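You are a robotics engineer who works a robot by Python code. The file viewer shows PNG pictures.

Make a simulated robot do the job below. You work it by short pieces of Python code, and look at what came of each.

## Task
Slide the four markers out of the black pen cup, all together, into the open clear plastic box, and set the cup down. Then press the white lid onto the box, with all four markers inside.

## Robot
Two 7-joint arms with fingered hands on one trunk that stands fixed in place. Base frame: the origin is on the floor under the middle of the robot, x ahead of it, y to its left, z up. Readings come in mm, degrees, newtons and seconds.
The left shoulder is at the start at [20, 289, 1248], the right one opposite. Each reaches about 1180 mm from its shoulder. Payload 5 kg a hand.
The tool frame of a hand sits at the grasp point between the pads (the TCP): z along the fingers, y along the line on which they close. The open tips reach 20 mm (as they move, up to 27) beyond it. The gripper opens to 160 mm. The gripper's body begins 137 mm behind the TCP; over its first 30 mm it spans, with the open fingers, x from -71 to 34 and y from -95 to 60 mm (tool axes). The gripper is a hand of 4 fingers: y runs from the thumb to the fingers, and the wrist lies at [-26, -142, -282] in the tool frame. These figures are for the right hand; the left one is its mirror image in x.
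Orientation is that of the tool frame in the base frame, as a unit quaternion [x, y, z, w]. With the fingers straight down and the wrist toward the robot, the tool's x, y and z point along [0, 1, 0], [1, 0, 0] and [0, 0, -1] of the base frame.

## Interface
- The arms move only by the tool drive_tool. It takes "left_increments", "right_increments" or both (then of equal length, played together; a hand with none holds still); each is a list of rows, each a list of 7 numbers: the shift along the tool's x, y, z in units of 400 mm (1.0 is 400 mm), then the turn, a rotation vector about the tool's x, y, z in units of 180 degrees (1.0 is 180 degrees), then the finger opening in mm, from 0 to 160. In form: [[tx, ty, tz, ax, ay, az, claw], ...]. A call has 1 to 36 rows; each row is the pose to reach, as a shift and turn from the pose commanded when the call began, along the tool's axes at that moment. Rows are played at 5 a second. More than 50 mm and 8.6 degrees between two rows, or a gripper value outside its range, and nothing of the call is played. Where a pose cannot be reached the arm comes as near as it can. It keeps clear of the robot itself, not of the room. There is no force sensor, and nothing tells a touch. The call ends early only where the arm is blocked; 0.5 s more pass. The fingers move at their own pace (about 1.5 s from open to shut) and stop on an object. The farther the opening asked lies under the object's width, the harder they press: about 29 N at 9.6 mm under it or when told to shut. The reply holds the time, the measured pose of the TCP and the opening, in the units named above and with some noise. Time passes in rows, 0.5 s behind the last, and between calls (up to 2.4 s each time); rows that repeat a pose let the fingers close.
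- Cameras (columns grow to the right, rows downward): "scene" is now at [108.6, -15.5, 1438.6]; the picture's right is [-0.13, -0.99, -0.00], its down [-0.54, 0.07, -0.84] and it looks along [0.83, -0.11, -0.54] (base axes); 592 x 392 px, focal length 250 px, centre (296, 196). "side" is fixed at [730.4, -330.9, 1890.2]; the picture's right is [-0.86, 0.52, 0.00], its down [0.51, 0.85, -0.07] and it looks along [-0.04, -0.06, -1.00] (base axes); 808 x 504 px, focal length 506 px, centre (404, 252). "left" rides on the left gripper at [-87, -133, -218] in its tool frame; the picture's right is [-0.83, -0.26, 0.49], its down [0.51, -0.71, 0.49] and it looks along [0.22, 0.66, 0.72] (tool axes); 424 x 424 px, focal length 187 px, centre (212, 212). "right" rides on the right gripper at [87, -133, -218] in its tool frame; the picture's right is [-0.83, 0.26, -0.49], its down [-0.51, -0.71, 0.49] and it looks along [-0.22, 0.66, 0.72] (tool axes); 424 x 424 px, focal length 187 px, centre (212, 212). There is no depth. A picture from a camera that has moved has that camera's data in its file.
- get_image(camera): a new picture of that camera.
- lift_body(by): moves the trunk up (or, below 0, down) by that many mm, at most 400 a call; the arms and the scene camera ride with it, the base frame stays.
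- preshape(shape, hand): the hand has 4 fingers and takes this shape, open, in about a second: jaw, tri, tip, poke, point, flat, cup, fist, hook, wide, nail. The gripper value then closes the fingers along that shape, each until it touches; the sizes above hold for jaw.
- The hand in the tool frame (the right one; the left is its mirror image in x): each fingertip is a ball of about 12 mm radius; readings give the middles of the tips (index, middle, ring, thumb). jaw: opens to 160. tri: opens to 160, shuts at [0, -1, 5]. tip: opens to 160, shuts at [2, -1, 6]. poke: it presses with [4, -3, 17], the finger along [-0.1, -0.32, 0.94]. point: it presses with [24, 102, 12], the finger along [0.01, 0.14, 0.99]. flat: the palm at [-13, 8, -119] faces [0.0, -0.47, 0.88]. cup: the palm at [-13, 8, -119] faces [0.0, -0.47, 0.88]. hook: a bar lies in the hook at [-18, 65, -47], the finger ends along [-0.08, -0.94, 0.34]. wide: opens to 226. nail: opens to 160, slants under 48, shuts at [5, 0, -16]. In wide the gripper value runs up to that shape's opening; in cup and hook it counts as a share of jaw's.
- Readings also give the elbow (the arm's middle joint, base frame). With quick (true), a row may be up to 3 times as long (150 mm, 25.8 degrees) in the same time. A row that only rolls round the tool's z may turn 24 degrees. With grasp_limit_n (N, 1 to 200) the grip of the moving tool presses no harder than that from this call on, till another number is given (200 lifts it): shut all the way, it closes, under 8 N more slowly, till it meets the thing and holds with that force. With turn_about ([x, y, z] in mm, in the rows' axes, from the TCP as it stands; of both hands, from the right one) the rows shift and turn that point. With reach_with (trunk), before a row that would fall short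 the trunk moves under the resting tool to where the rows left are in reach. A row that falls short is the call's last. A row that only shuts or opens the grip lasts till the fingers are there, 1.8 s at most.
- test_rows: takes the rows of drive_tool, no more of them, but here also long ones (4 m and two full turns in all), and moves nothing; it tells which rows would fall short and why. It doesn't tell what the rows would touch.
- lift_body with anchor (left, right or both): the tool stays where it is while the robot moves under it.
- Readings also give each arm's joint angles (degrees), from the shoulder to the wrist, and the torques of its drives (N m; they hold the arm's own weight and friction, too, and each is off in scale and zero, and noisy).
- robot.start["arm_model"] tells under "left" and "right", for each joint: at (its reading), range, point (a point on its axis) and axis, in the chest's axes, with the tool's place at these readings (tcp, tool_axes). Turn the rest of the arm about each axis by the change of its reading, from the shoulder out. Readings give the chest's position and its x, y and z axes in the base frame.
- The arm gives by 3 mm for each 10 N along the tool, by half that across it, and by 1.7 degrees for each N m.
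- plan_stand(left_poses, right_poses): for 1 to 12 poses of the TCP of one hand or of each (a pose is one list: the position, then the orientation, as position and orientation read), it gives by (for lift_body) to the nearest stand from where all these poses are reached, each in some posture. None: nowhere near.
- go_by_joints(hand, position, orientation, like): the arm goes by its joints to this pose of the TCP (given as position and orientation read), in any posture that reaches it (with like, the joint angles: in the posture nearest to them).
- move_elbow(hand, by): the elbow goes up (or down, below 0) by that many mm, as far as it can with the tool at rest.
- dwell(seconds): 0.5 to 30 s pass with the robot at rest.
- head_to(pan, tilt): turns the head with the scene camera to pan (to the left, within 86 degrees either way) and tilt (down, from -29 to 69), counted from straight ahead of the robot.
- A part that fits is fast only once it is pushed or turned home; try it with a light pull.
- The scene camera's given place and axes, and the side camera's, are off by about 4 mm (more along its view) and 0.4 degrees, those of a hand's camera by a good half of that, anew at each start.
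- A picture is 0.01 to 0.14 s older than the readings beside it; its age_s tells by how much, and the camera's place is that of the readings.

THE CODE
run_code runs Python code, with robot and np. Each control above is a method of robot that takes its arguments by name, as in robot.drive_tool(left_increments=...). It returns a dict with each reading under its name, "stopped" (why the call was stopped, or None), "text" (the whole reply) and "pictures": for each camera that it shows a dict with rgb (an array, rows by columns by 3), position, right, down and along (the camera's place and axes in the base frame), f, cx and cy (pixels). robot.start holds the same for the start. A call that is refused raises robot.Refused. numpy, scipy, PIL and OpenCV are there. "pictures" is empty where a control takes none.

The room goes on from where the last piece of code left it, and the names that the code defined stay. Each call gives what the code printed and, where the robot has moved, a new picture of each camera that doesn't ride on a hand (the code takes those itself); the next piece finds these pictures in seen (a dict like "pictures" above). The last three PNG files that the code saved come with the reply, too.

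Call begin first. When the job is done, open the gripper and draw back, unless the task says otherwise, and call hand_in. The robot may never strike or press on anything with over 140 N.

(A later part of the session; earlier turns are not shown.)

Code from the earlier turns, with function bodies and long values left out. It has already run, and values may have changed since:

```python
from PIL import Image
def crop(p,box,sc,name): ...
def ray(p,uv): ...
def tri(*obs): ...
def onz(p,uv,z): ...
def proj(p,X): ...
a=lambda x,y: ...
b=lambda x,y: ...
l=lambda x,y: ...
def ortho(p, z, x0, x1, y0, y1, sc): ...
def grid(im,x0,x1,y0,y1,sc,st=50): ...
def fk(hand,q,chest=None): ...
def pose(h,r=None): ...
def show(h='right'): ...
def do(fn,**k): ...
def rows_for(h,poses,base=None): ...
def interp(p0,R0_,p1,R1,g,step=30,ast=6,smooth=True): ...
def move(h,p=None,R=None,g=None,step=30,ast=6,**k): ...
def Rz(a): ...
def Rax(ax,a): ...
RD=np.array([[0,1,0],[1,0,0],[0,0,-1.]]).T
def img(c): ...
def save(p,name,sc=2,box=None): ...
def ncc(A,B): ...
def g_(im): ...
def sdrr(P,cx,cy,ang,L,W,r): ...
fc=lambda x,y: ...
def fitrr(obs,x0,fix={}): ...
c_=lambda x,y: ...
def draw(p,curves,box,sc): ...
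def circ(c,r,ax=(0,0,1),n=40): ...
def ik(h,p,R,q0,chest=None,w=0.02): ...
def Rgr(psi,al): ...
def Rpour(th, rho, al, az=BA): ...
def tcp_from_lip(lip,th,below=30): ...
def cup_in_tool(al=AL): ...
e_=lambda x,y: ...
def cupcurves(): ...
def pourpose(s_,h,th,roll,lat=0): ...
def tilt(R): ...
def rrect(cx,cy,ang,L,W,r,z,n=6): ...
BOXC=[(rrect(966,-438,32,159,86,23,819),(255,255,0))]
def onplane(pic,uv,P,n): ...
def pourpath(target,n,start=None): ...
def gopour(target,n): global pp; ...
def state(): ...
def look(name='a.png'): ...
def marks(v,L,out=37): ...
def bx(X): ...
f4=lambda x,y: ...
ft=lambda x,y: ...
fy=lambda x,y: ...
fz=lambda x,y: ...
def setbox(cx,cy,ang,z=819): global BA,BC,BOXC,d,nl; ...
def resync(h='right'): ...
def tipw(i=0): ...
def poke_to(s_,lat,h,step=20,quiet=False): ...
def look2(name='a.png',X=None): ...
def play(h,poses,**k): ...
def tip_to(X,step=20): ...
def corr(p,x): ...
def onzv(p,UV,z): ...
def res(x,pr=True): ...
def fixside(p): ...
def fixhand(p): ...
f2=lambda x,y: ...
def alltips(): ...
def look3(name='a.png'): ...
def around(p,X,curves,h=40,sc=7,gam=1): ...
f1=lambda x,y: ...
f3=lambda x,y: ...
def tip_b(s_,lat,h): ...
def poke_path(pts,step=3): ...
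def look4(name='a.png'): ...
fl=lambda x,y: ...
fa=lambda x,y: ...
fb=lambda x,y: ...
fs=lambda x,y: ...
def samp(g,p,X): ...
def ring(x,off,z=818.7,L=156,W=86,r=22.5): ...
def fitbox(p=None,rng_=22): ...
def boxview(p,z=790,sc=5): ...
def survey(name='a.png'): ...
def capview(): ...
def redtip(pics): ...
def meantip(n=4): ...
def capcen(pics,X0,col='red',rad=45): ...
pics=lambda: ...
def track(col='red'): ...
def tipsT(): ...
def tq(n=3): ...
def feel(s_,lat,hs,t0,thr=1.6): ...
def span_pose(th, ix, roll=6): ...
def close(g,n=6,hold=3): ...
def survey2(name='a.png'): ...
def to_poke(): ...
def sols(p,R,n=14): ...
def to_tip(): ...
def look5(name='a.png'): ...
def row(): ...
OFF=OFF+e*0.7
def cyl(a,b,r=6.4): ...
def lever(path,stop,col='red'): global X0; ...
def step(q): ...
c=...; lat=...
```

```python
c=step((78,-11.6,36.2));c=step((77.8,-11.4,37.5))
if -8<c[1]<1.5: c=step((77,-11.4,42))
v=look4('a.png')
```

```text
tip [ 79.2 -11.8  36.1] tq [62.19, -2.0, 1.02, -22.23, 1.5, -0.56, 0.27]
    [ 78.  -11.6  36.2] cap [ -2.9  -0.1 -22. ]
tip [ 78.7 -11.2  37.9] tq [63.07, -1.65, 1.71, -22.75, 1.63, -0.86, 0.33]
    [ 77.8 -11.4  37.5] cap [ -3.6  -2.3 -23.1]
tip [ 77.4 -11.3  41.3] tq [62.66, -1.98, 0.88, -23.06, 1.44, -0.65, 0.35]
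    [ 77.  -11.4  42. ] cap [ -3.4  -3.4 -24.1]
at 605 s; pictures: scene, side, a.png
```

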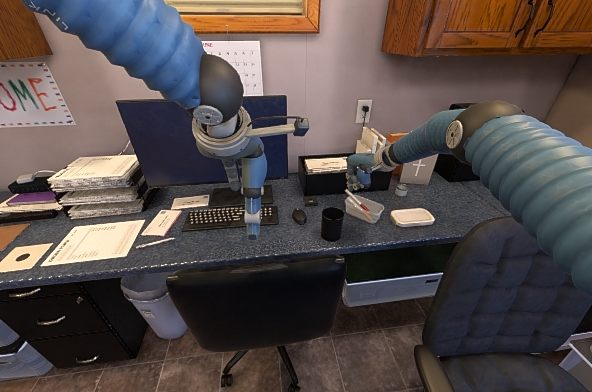

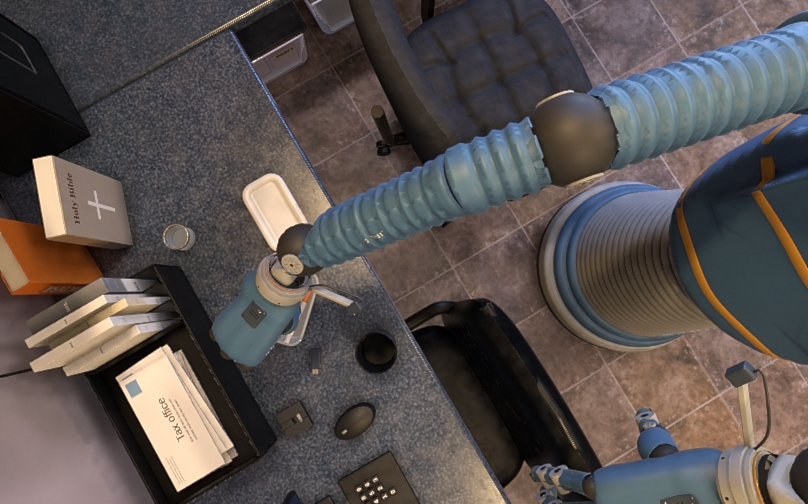

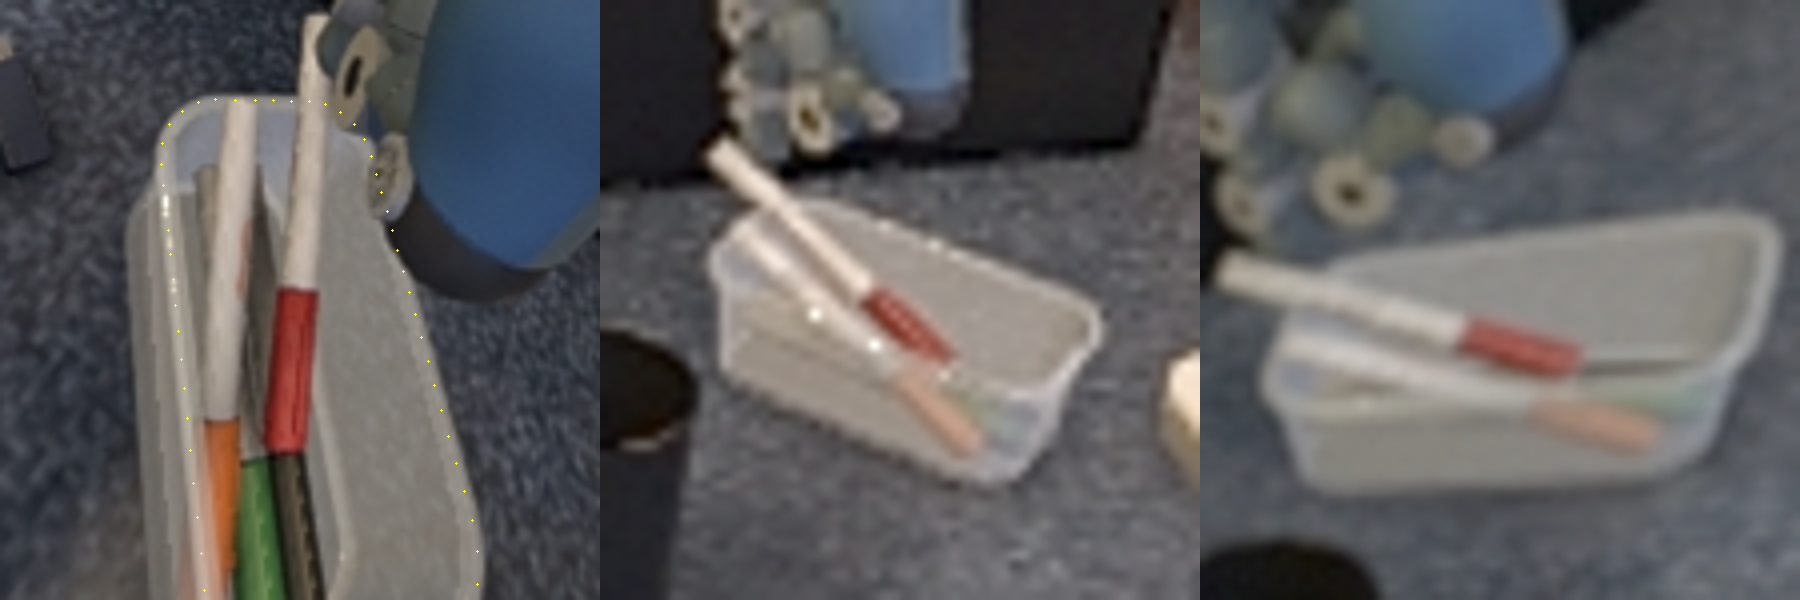

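```python
poke_path([(78,-12,60)],5)
Rp=Rz(12)@Rax([0,-1,0],21)@RD
poke_to(119,-20,62,step=10)
m,sd=meantip(1);e=m-tip_b(119,-20,62);assert np.linalg.norm(e)<5,e;OFF=OFF+e*0.7;print(OFF)
M=[(cyl(tip_b(-23.6,-0.5,-33.5),tip_b(102.3,-18,25.5)),(0,255,255))]
vv=fixhand(img('right'));Sn=fixside(img('side'))
Image.fromarray(np.hstack([around(vv,tip_b(50,-10,0),M+BOXC+[(alltips()[:1],(255,0,255))],65,6,.8),around(img('scene'),tip_b(50,-10,0),M+BOXC,39,10,.8)])).save('a.png')
print(track())
```

```text
tip [ 80.5 -13.4  60.5] tq [62.77, -2.25, 0.35, -22.79, 1.57, -0.68, 0.32]
err [ 1.277  0.835 -0.473] [-0.123  0.414  0.456]
tip [121.3 -19.6  62.3] tq [63.37, -1.68, 6.96, -22.11, 1.08, 0.66, 0.32]
[ 0.427 -0.797 -0.074]
(array([ -4.2,  -3.9, -24. ]), array([ 0. , -0. ,  0.1, -0.1, -0.2,  0.1]))
at 609 s; pictures: scene, side, a.png
```

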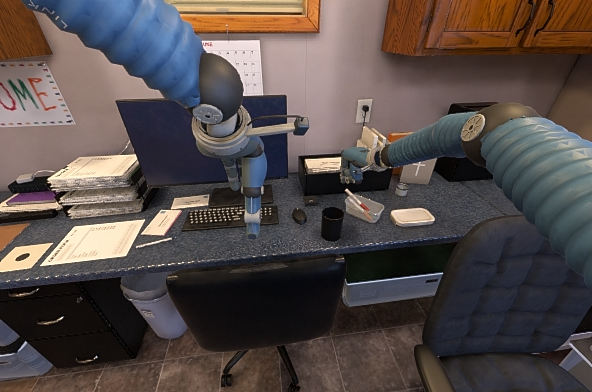

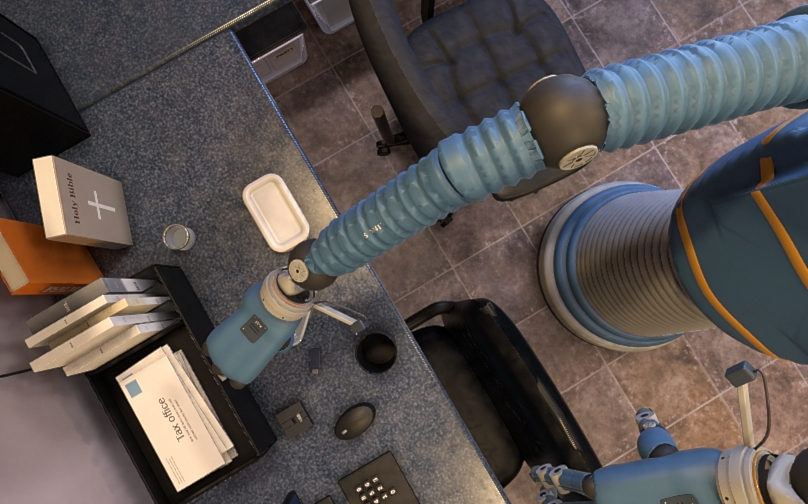

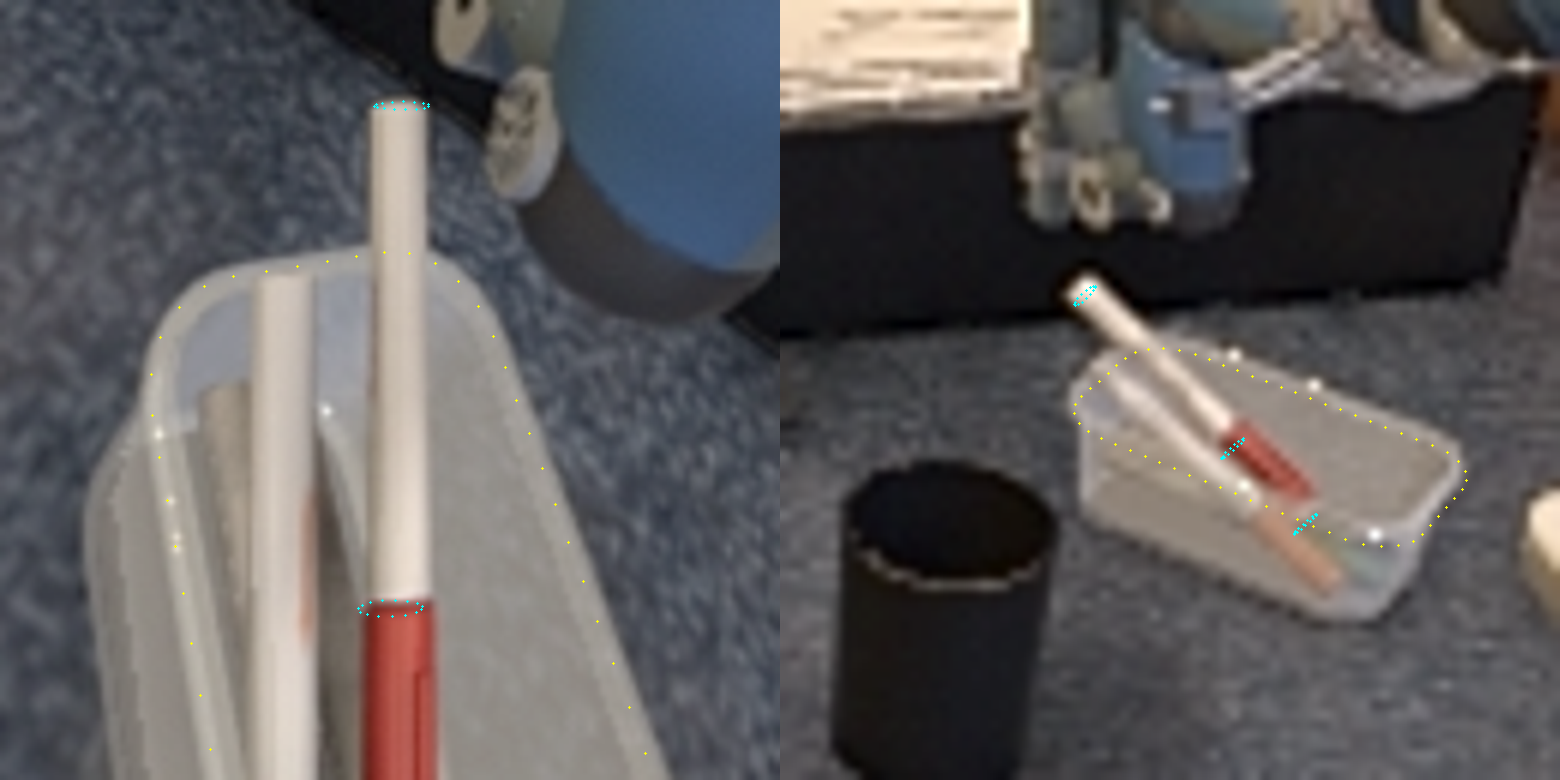

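```python
def redpose(st,ht=-33.5,lt=-0.7,lr=-13.7):
    D=np.array([70-st,3-ht]);th=np.arctan2(D[1],D[0])+np.arcsin(6.25/np.linalg.norm(D))
    u=np.array([np.cos(th),(lr-lt)/D[0]*np.cos(th),np.sin(th)]);u/=np.linalg.norm(u);n=np.array([-np.sin(th),0,np.cos(th)])
    t=np.array([st,lt,ht]);return t+22.5*u,t+140*u+12*u+4.5*n
poke_path([(119,-20,40)],4)
for st in [-20,-25,-30,-35,-40,-45]:
    c0,q=redpose(st);X0=tip_b(*c0);c=step(tuple(q));print('      expected',np.round(c0,1))
    if c[0]-c0[0]>5 or abs(c[1]-c0[1])>6: break
v=look4('a.png')
```

```text
tip [117.9 -19.6  38.9] tq [63.45, -1.48, 6.53, -21.83, 1.11, 1.11, 0.2]
tip [112.8 -19.7  36.2] tq [63.03, -2.52, 7.91, -21.55, 0.91, 1.17, 0.28]
    [113.8 -20.3  36.1] cap [ -2.8  -7.5 -27.4]
      expected [  0.1  -3.6 -23.8]
tip [112.2 -18.8  33.7] tq [63.24, -1.3, 7.65, -21.09, 0.95, 1.39, 0.29]
    [110.3 -19.5  33.2] cap [-10.9 -11.1 -34.6]
      expected [ -4.7  -3.5 -24.2]
at 613 s; pictures: scene, side, a.png
```

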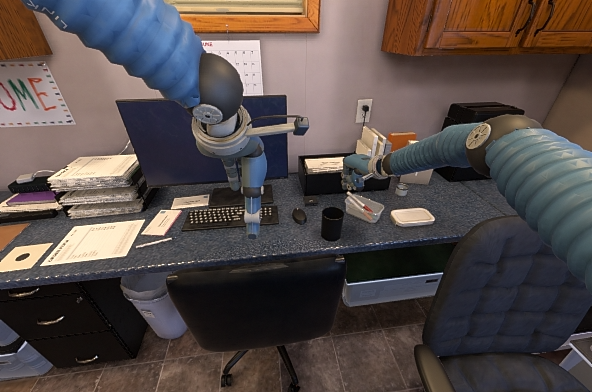

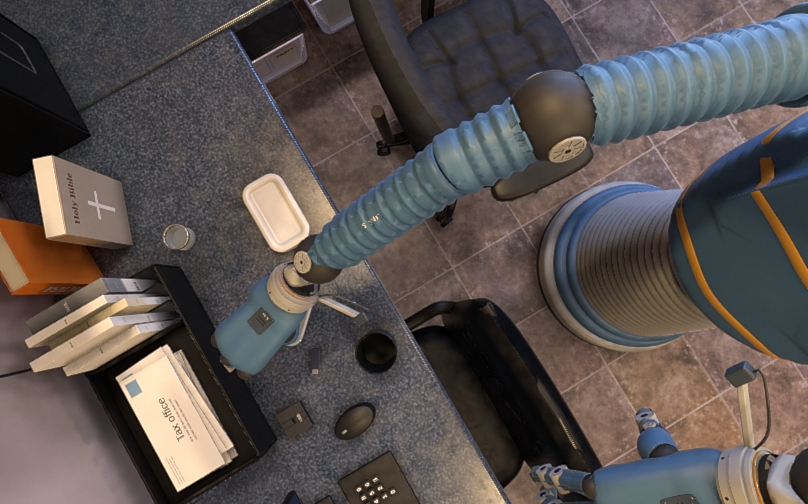

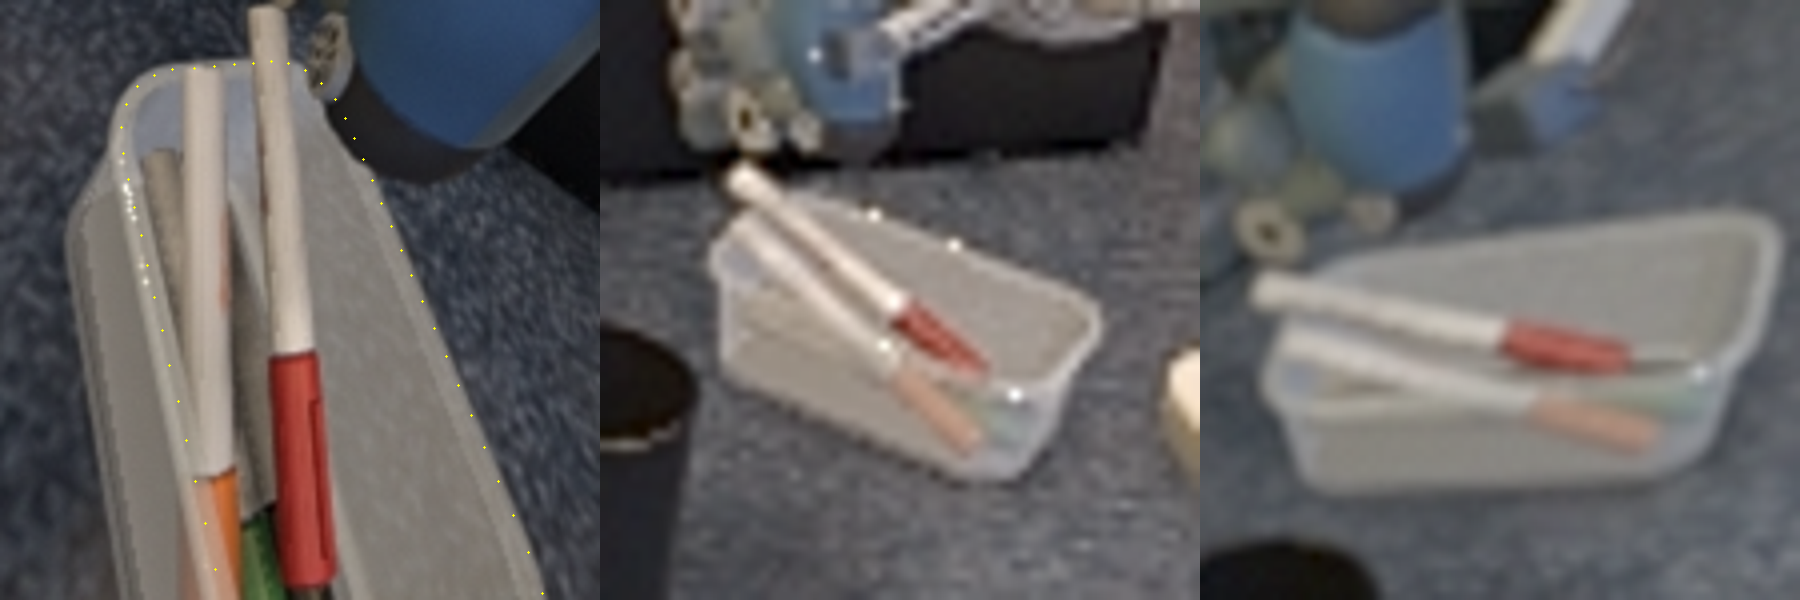

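```python
poke_path([(115,-19,60)],6)
poke_to(90,-19,100)
v0=fixhand(img('right'))
Rp=Rz(15)@Rax([0,-1,0],12)@RD
v,Sn=survey('a.png')
Image.fromarray(np.hstack([around(v0,tip_b(10,0,-20),BOXC,70,6,.8),around(v,tip_b(10,0,-20),BOXC,52.5,8,.8)])).save('b.png')
```

```text
tip [113.6 -18.7  60.2] tq [62.08, -2.49, 8.47, -21.14, 0.8, 0.9, 0.29]
err [ 1.031 -0.429 -0.779] [-0.06   0.1    0.291]
tip [ 89.7 -19.6  99.6] tq [61.87, -4.52, 9.84, -19.95, 0.75, 1.34, 0.38]
err [ 0.2 -1.7 -1.2] [ 0.052 -0.114  0.202]
box [ 947.009 -424.635   43.191] score 64.7 from start 23.6
at 619 s; pictures: scene, side, a.png, b.png
```

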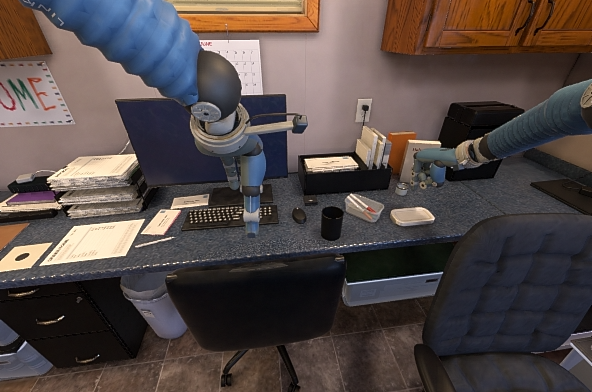

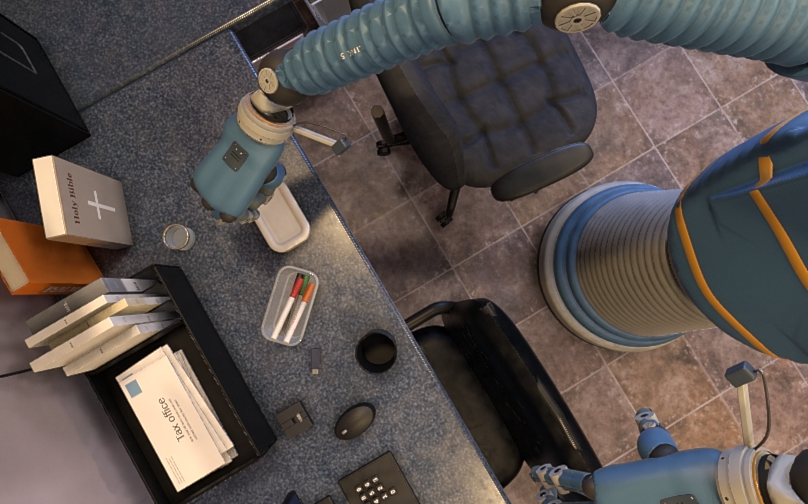

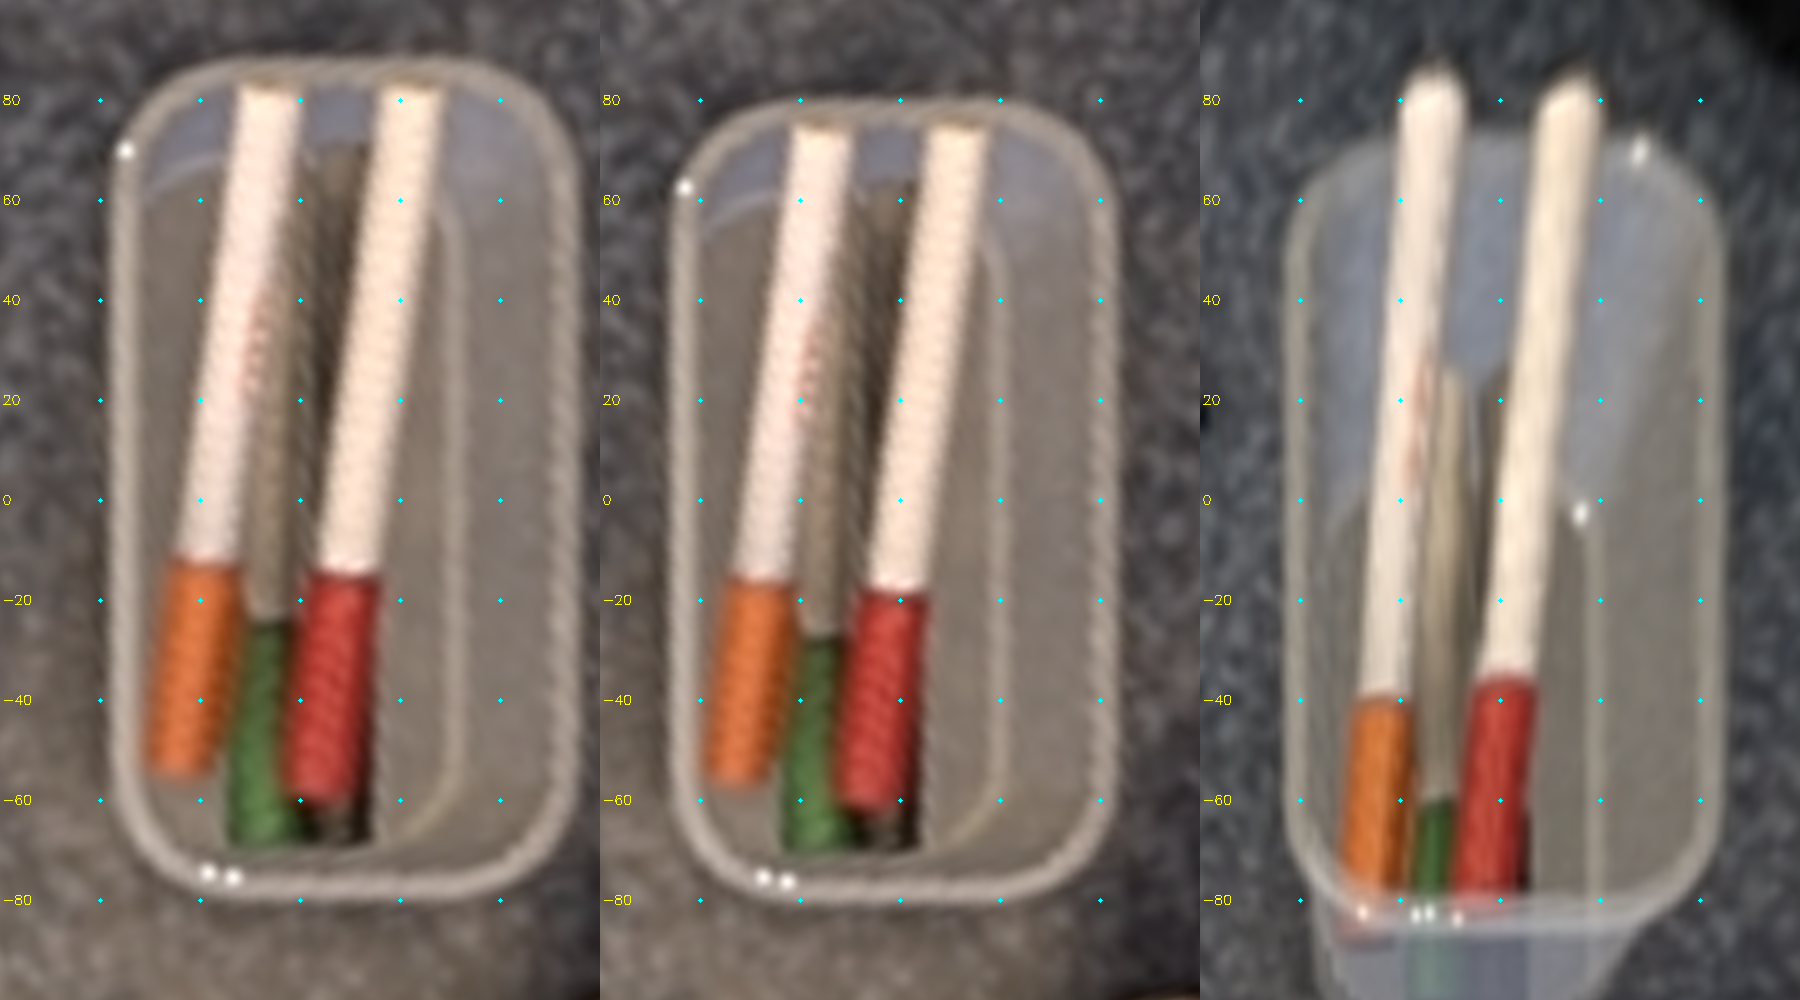

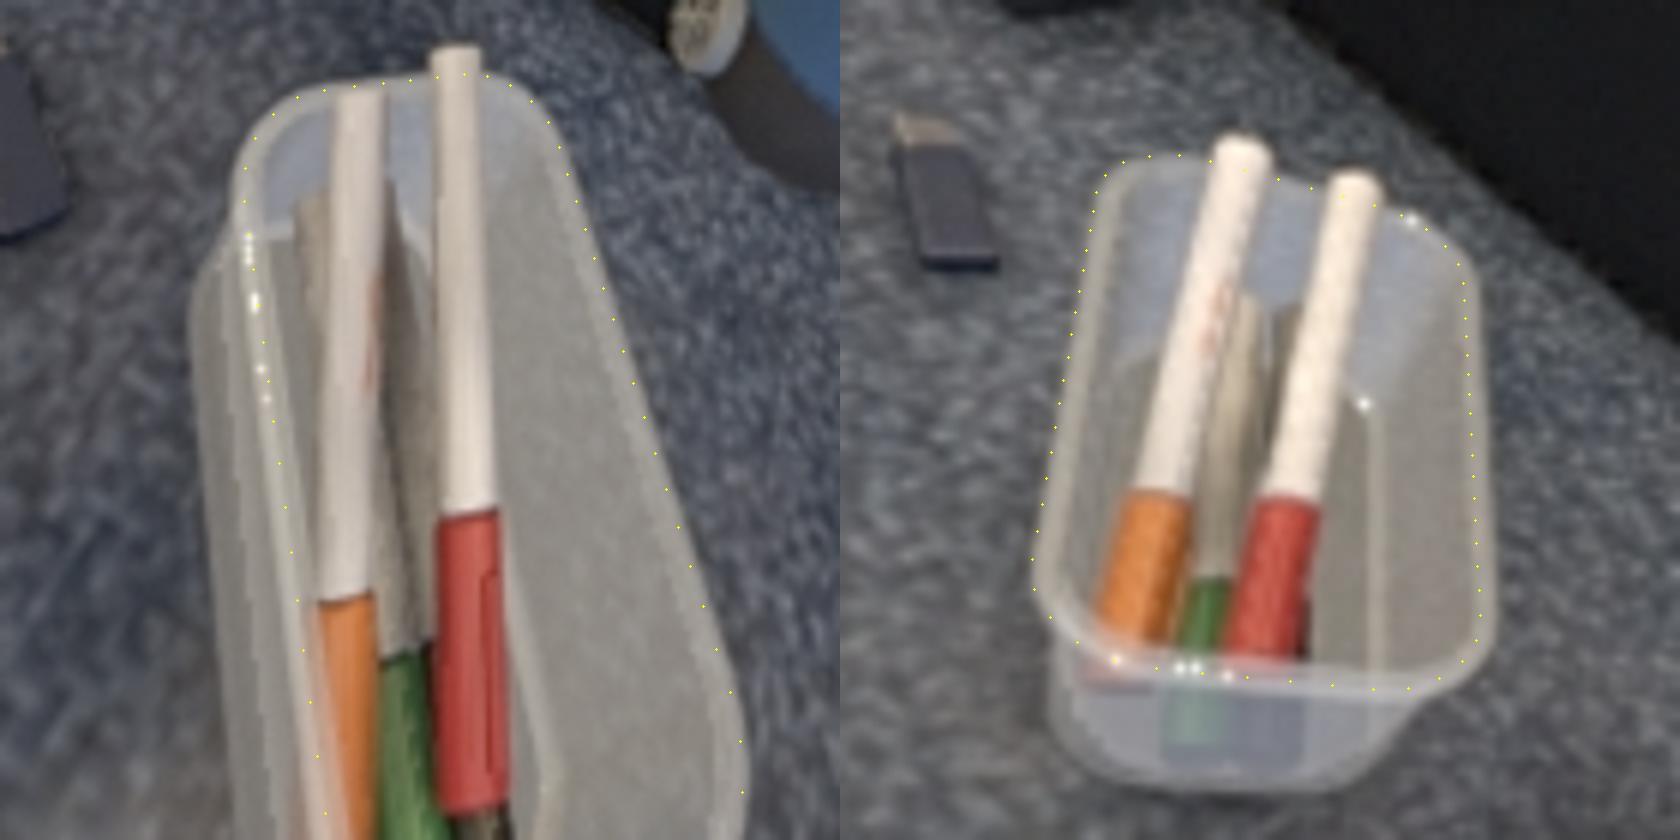

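```python
do('dwell',seconds=6)
v2=fixhand(img('right'));S2=fixside(img('side'))
Image.fromarray(np.hstack([boxview(S2,775),boxview(S2,825),boxview(v2,825)])).save('a.png')
```

```text
at 625 s; pictures: scene, side, a.png
```

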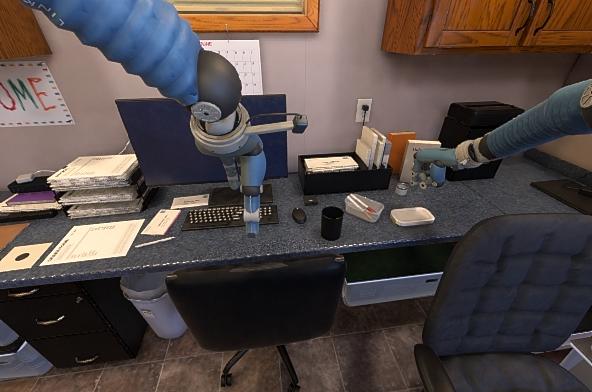

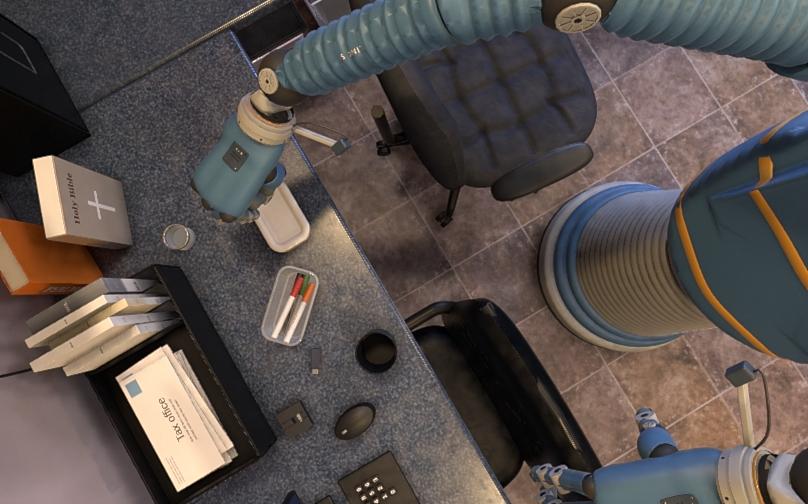

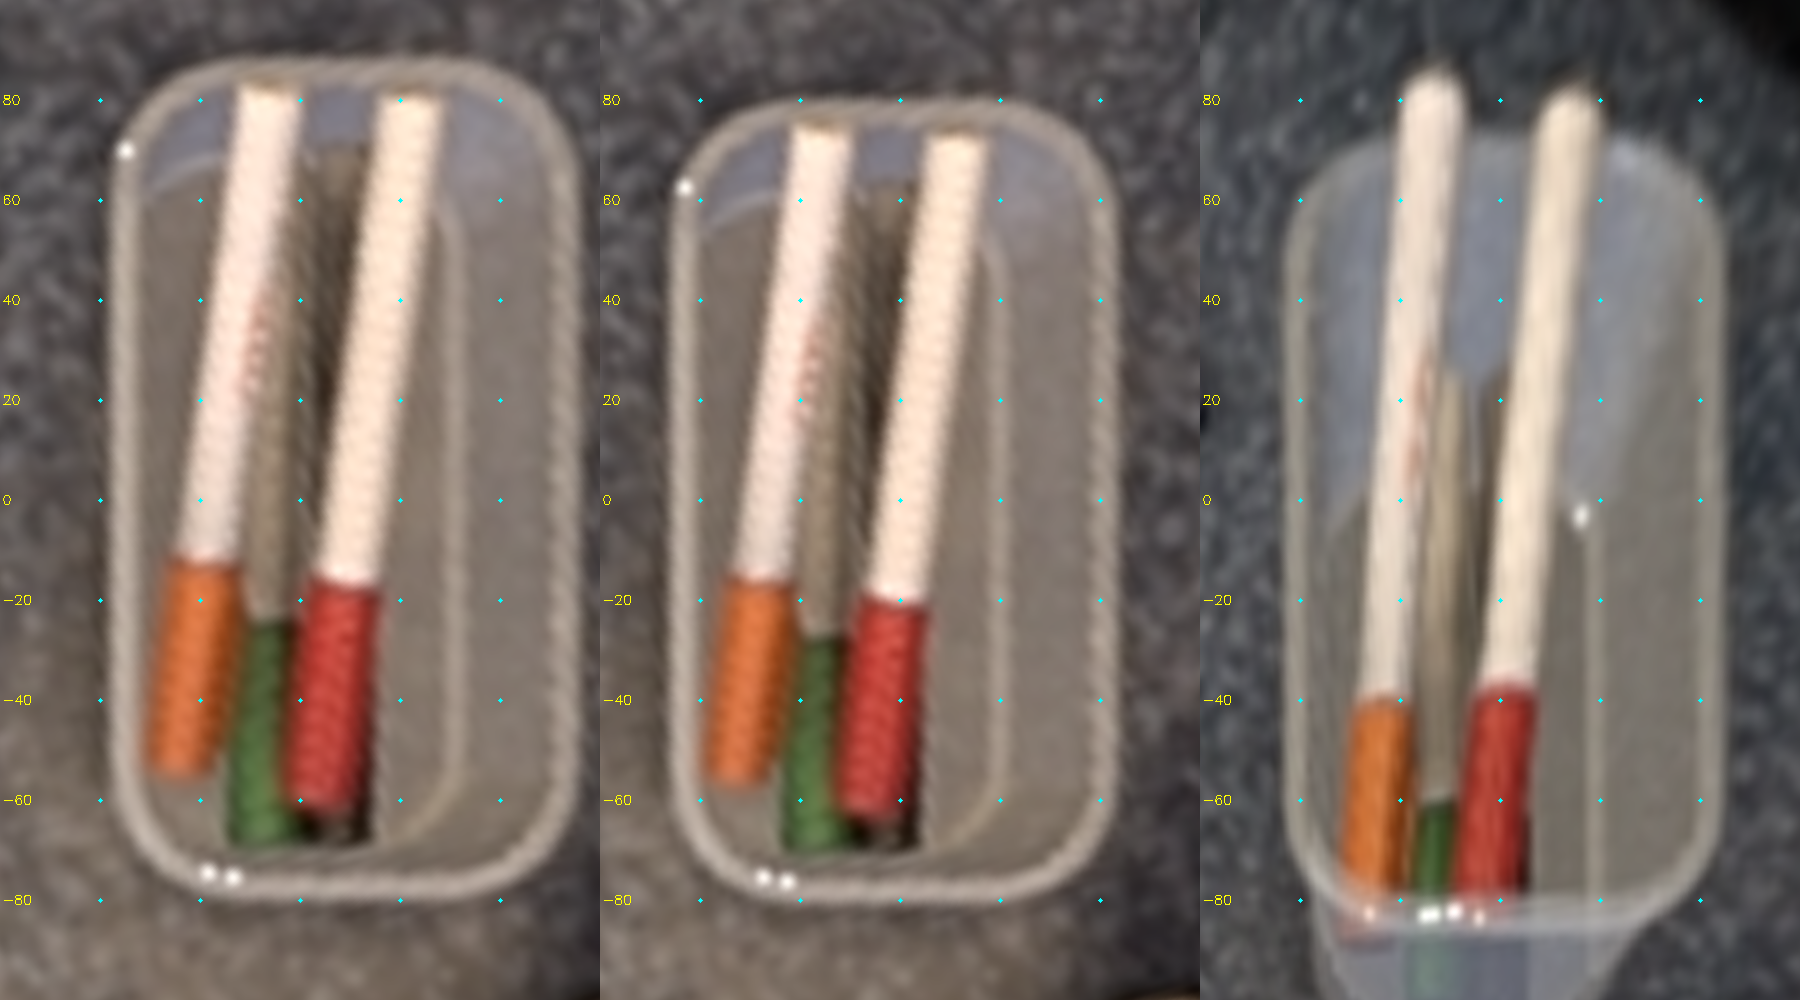

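```python
poke_to(-48,18,50,step=40)
poke_to(-48,18,5,step=15)
e=tipw()-tip_b(-48,18,5);assert np.linalg.norm(e)<5,e;OFF=OFF+e*0.7
poke_path([(-48,18,-22)],5)
v1=fixhand(img('right'))
poke_path([(-48,7,-22)],2)
v=look4('a.png')
Image.fromarray(np.hstack([around(p_,tip_b(-10,0,-20),BOXC,75,5,.8) for p_ in (v1,v)])).save('b.png')
```

```text
err [-1.275 -0.01  -0.004] [-0.592 -0.036 -0.023]
tip [-49.7  19.2  50.4] tq [54.06, -7.77, 11.89, -17.77, 0.71, 1.53, 0.23]
err [ 0.525 -0.61  -0.004] [-0.182 -0.063  0.018]
tip [-48.8  17.5   5.4] tq [53.9, -5.97, 12.49, -15.92, 0.59, 1.91, 0.3]
tip [-47.7  18.8 -20.8] tq [52.22, -6.49, 12.81, -14.21, 0.49, 2.17, 0.32]
tip [-46.1   6.7 -22.7] tq [54.92, -4.71, 12.94, -15.72, 0.6, 1.69, 0.35]
at 632 s; pictures: scene, side, a.png, b.png
```

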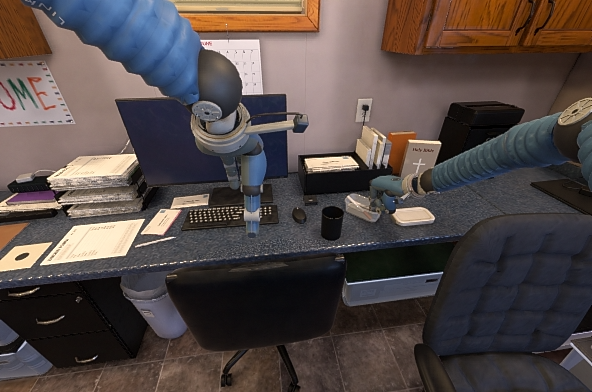

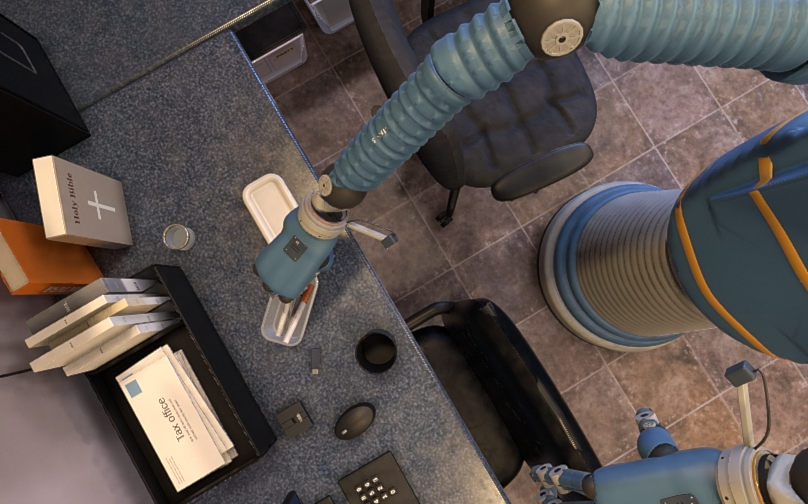

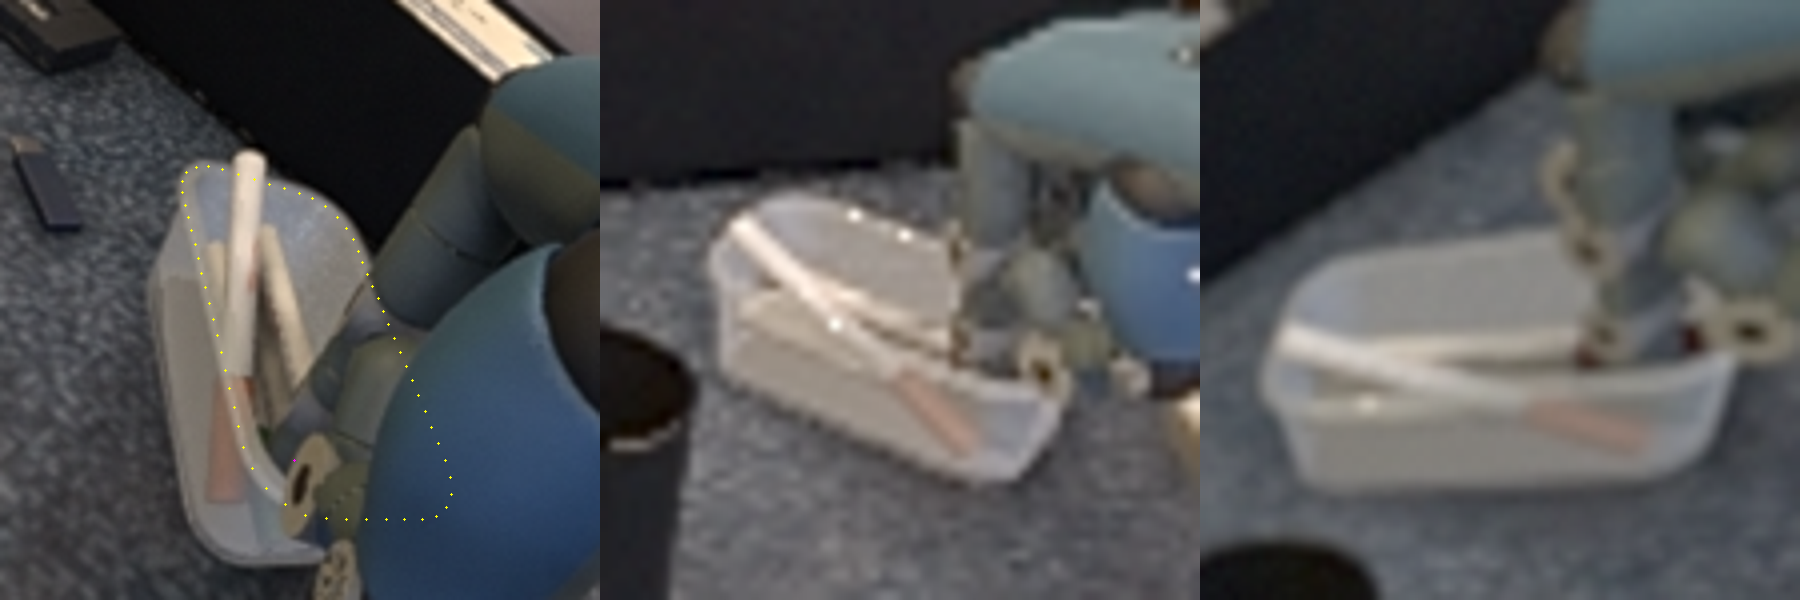

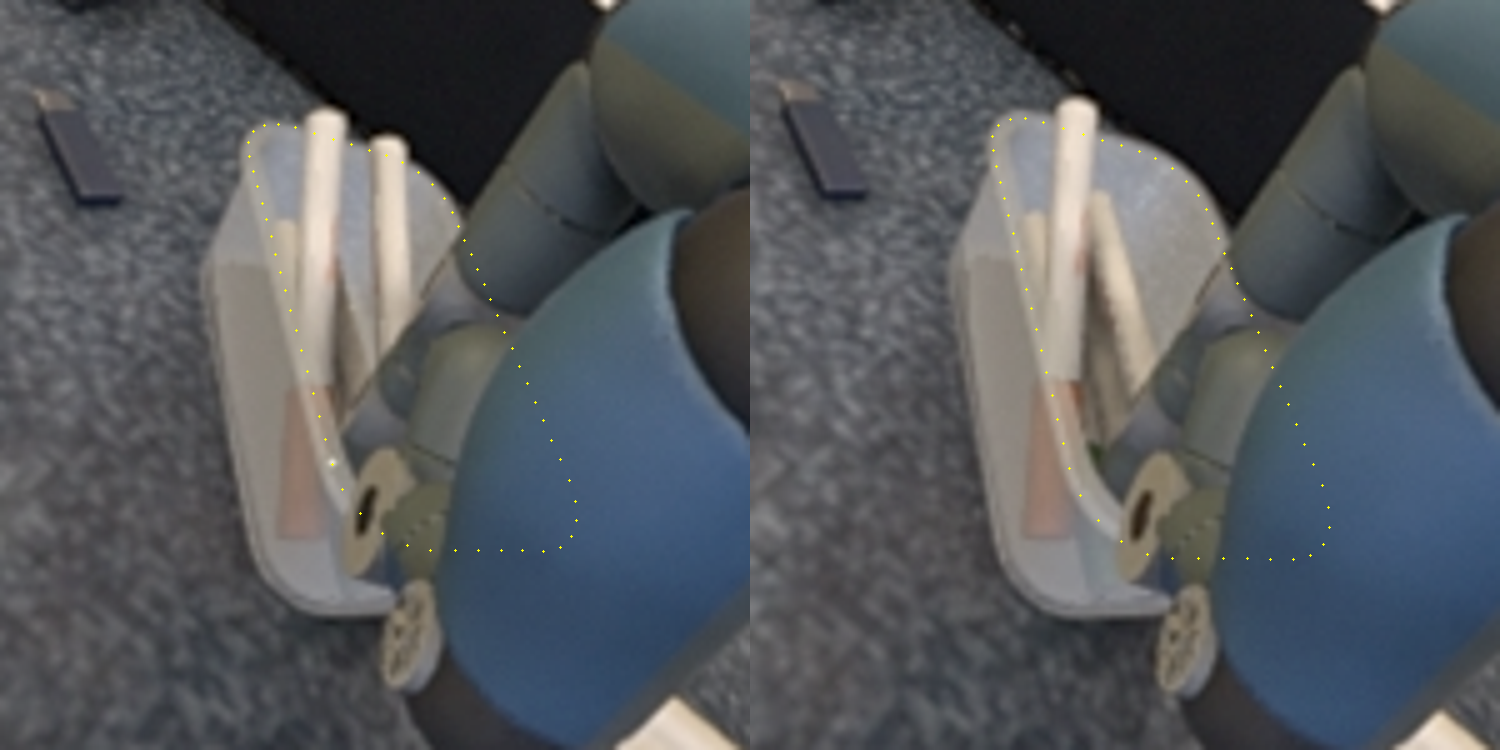

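```python
poke_path([(-47,9,-14),(-47,10,15)],4)
poke_to(-40,10,90)
v0=fixhand(img('right'))
v,Sn=survey('a.png')
Image.fromarray(np.hstack([around(v0,tip_b(0,0,-20),BOXC,52.5,8,.8),around(v,tip_b(0,0,-20),BOXC,52.5,8,.8)])).save('b.png')
```

```text
tip [-47.5  10.7  14.3] tq [55.05, -7.02, 12.21, -16.65, 0.59, 1.83, 0.43]
err [ 1.251 -0.749 -0.796] [-0.161 -0.223  0.016]
tip [-39.8   9.3  89.3] tq [54.71, -8.71, 8.79, -17.89, 0.96, 0.99, 0.37]
err [ 1.5  0.2 -1.6] [ 0.052 -0.114  0.202]
box [ 947.688 -424.766   43.326] score 65.3 from start 23.0
at 639 s; pictures: scene, side, a.png, b.png
```

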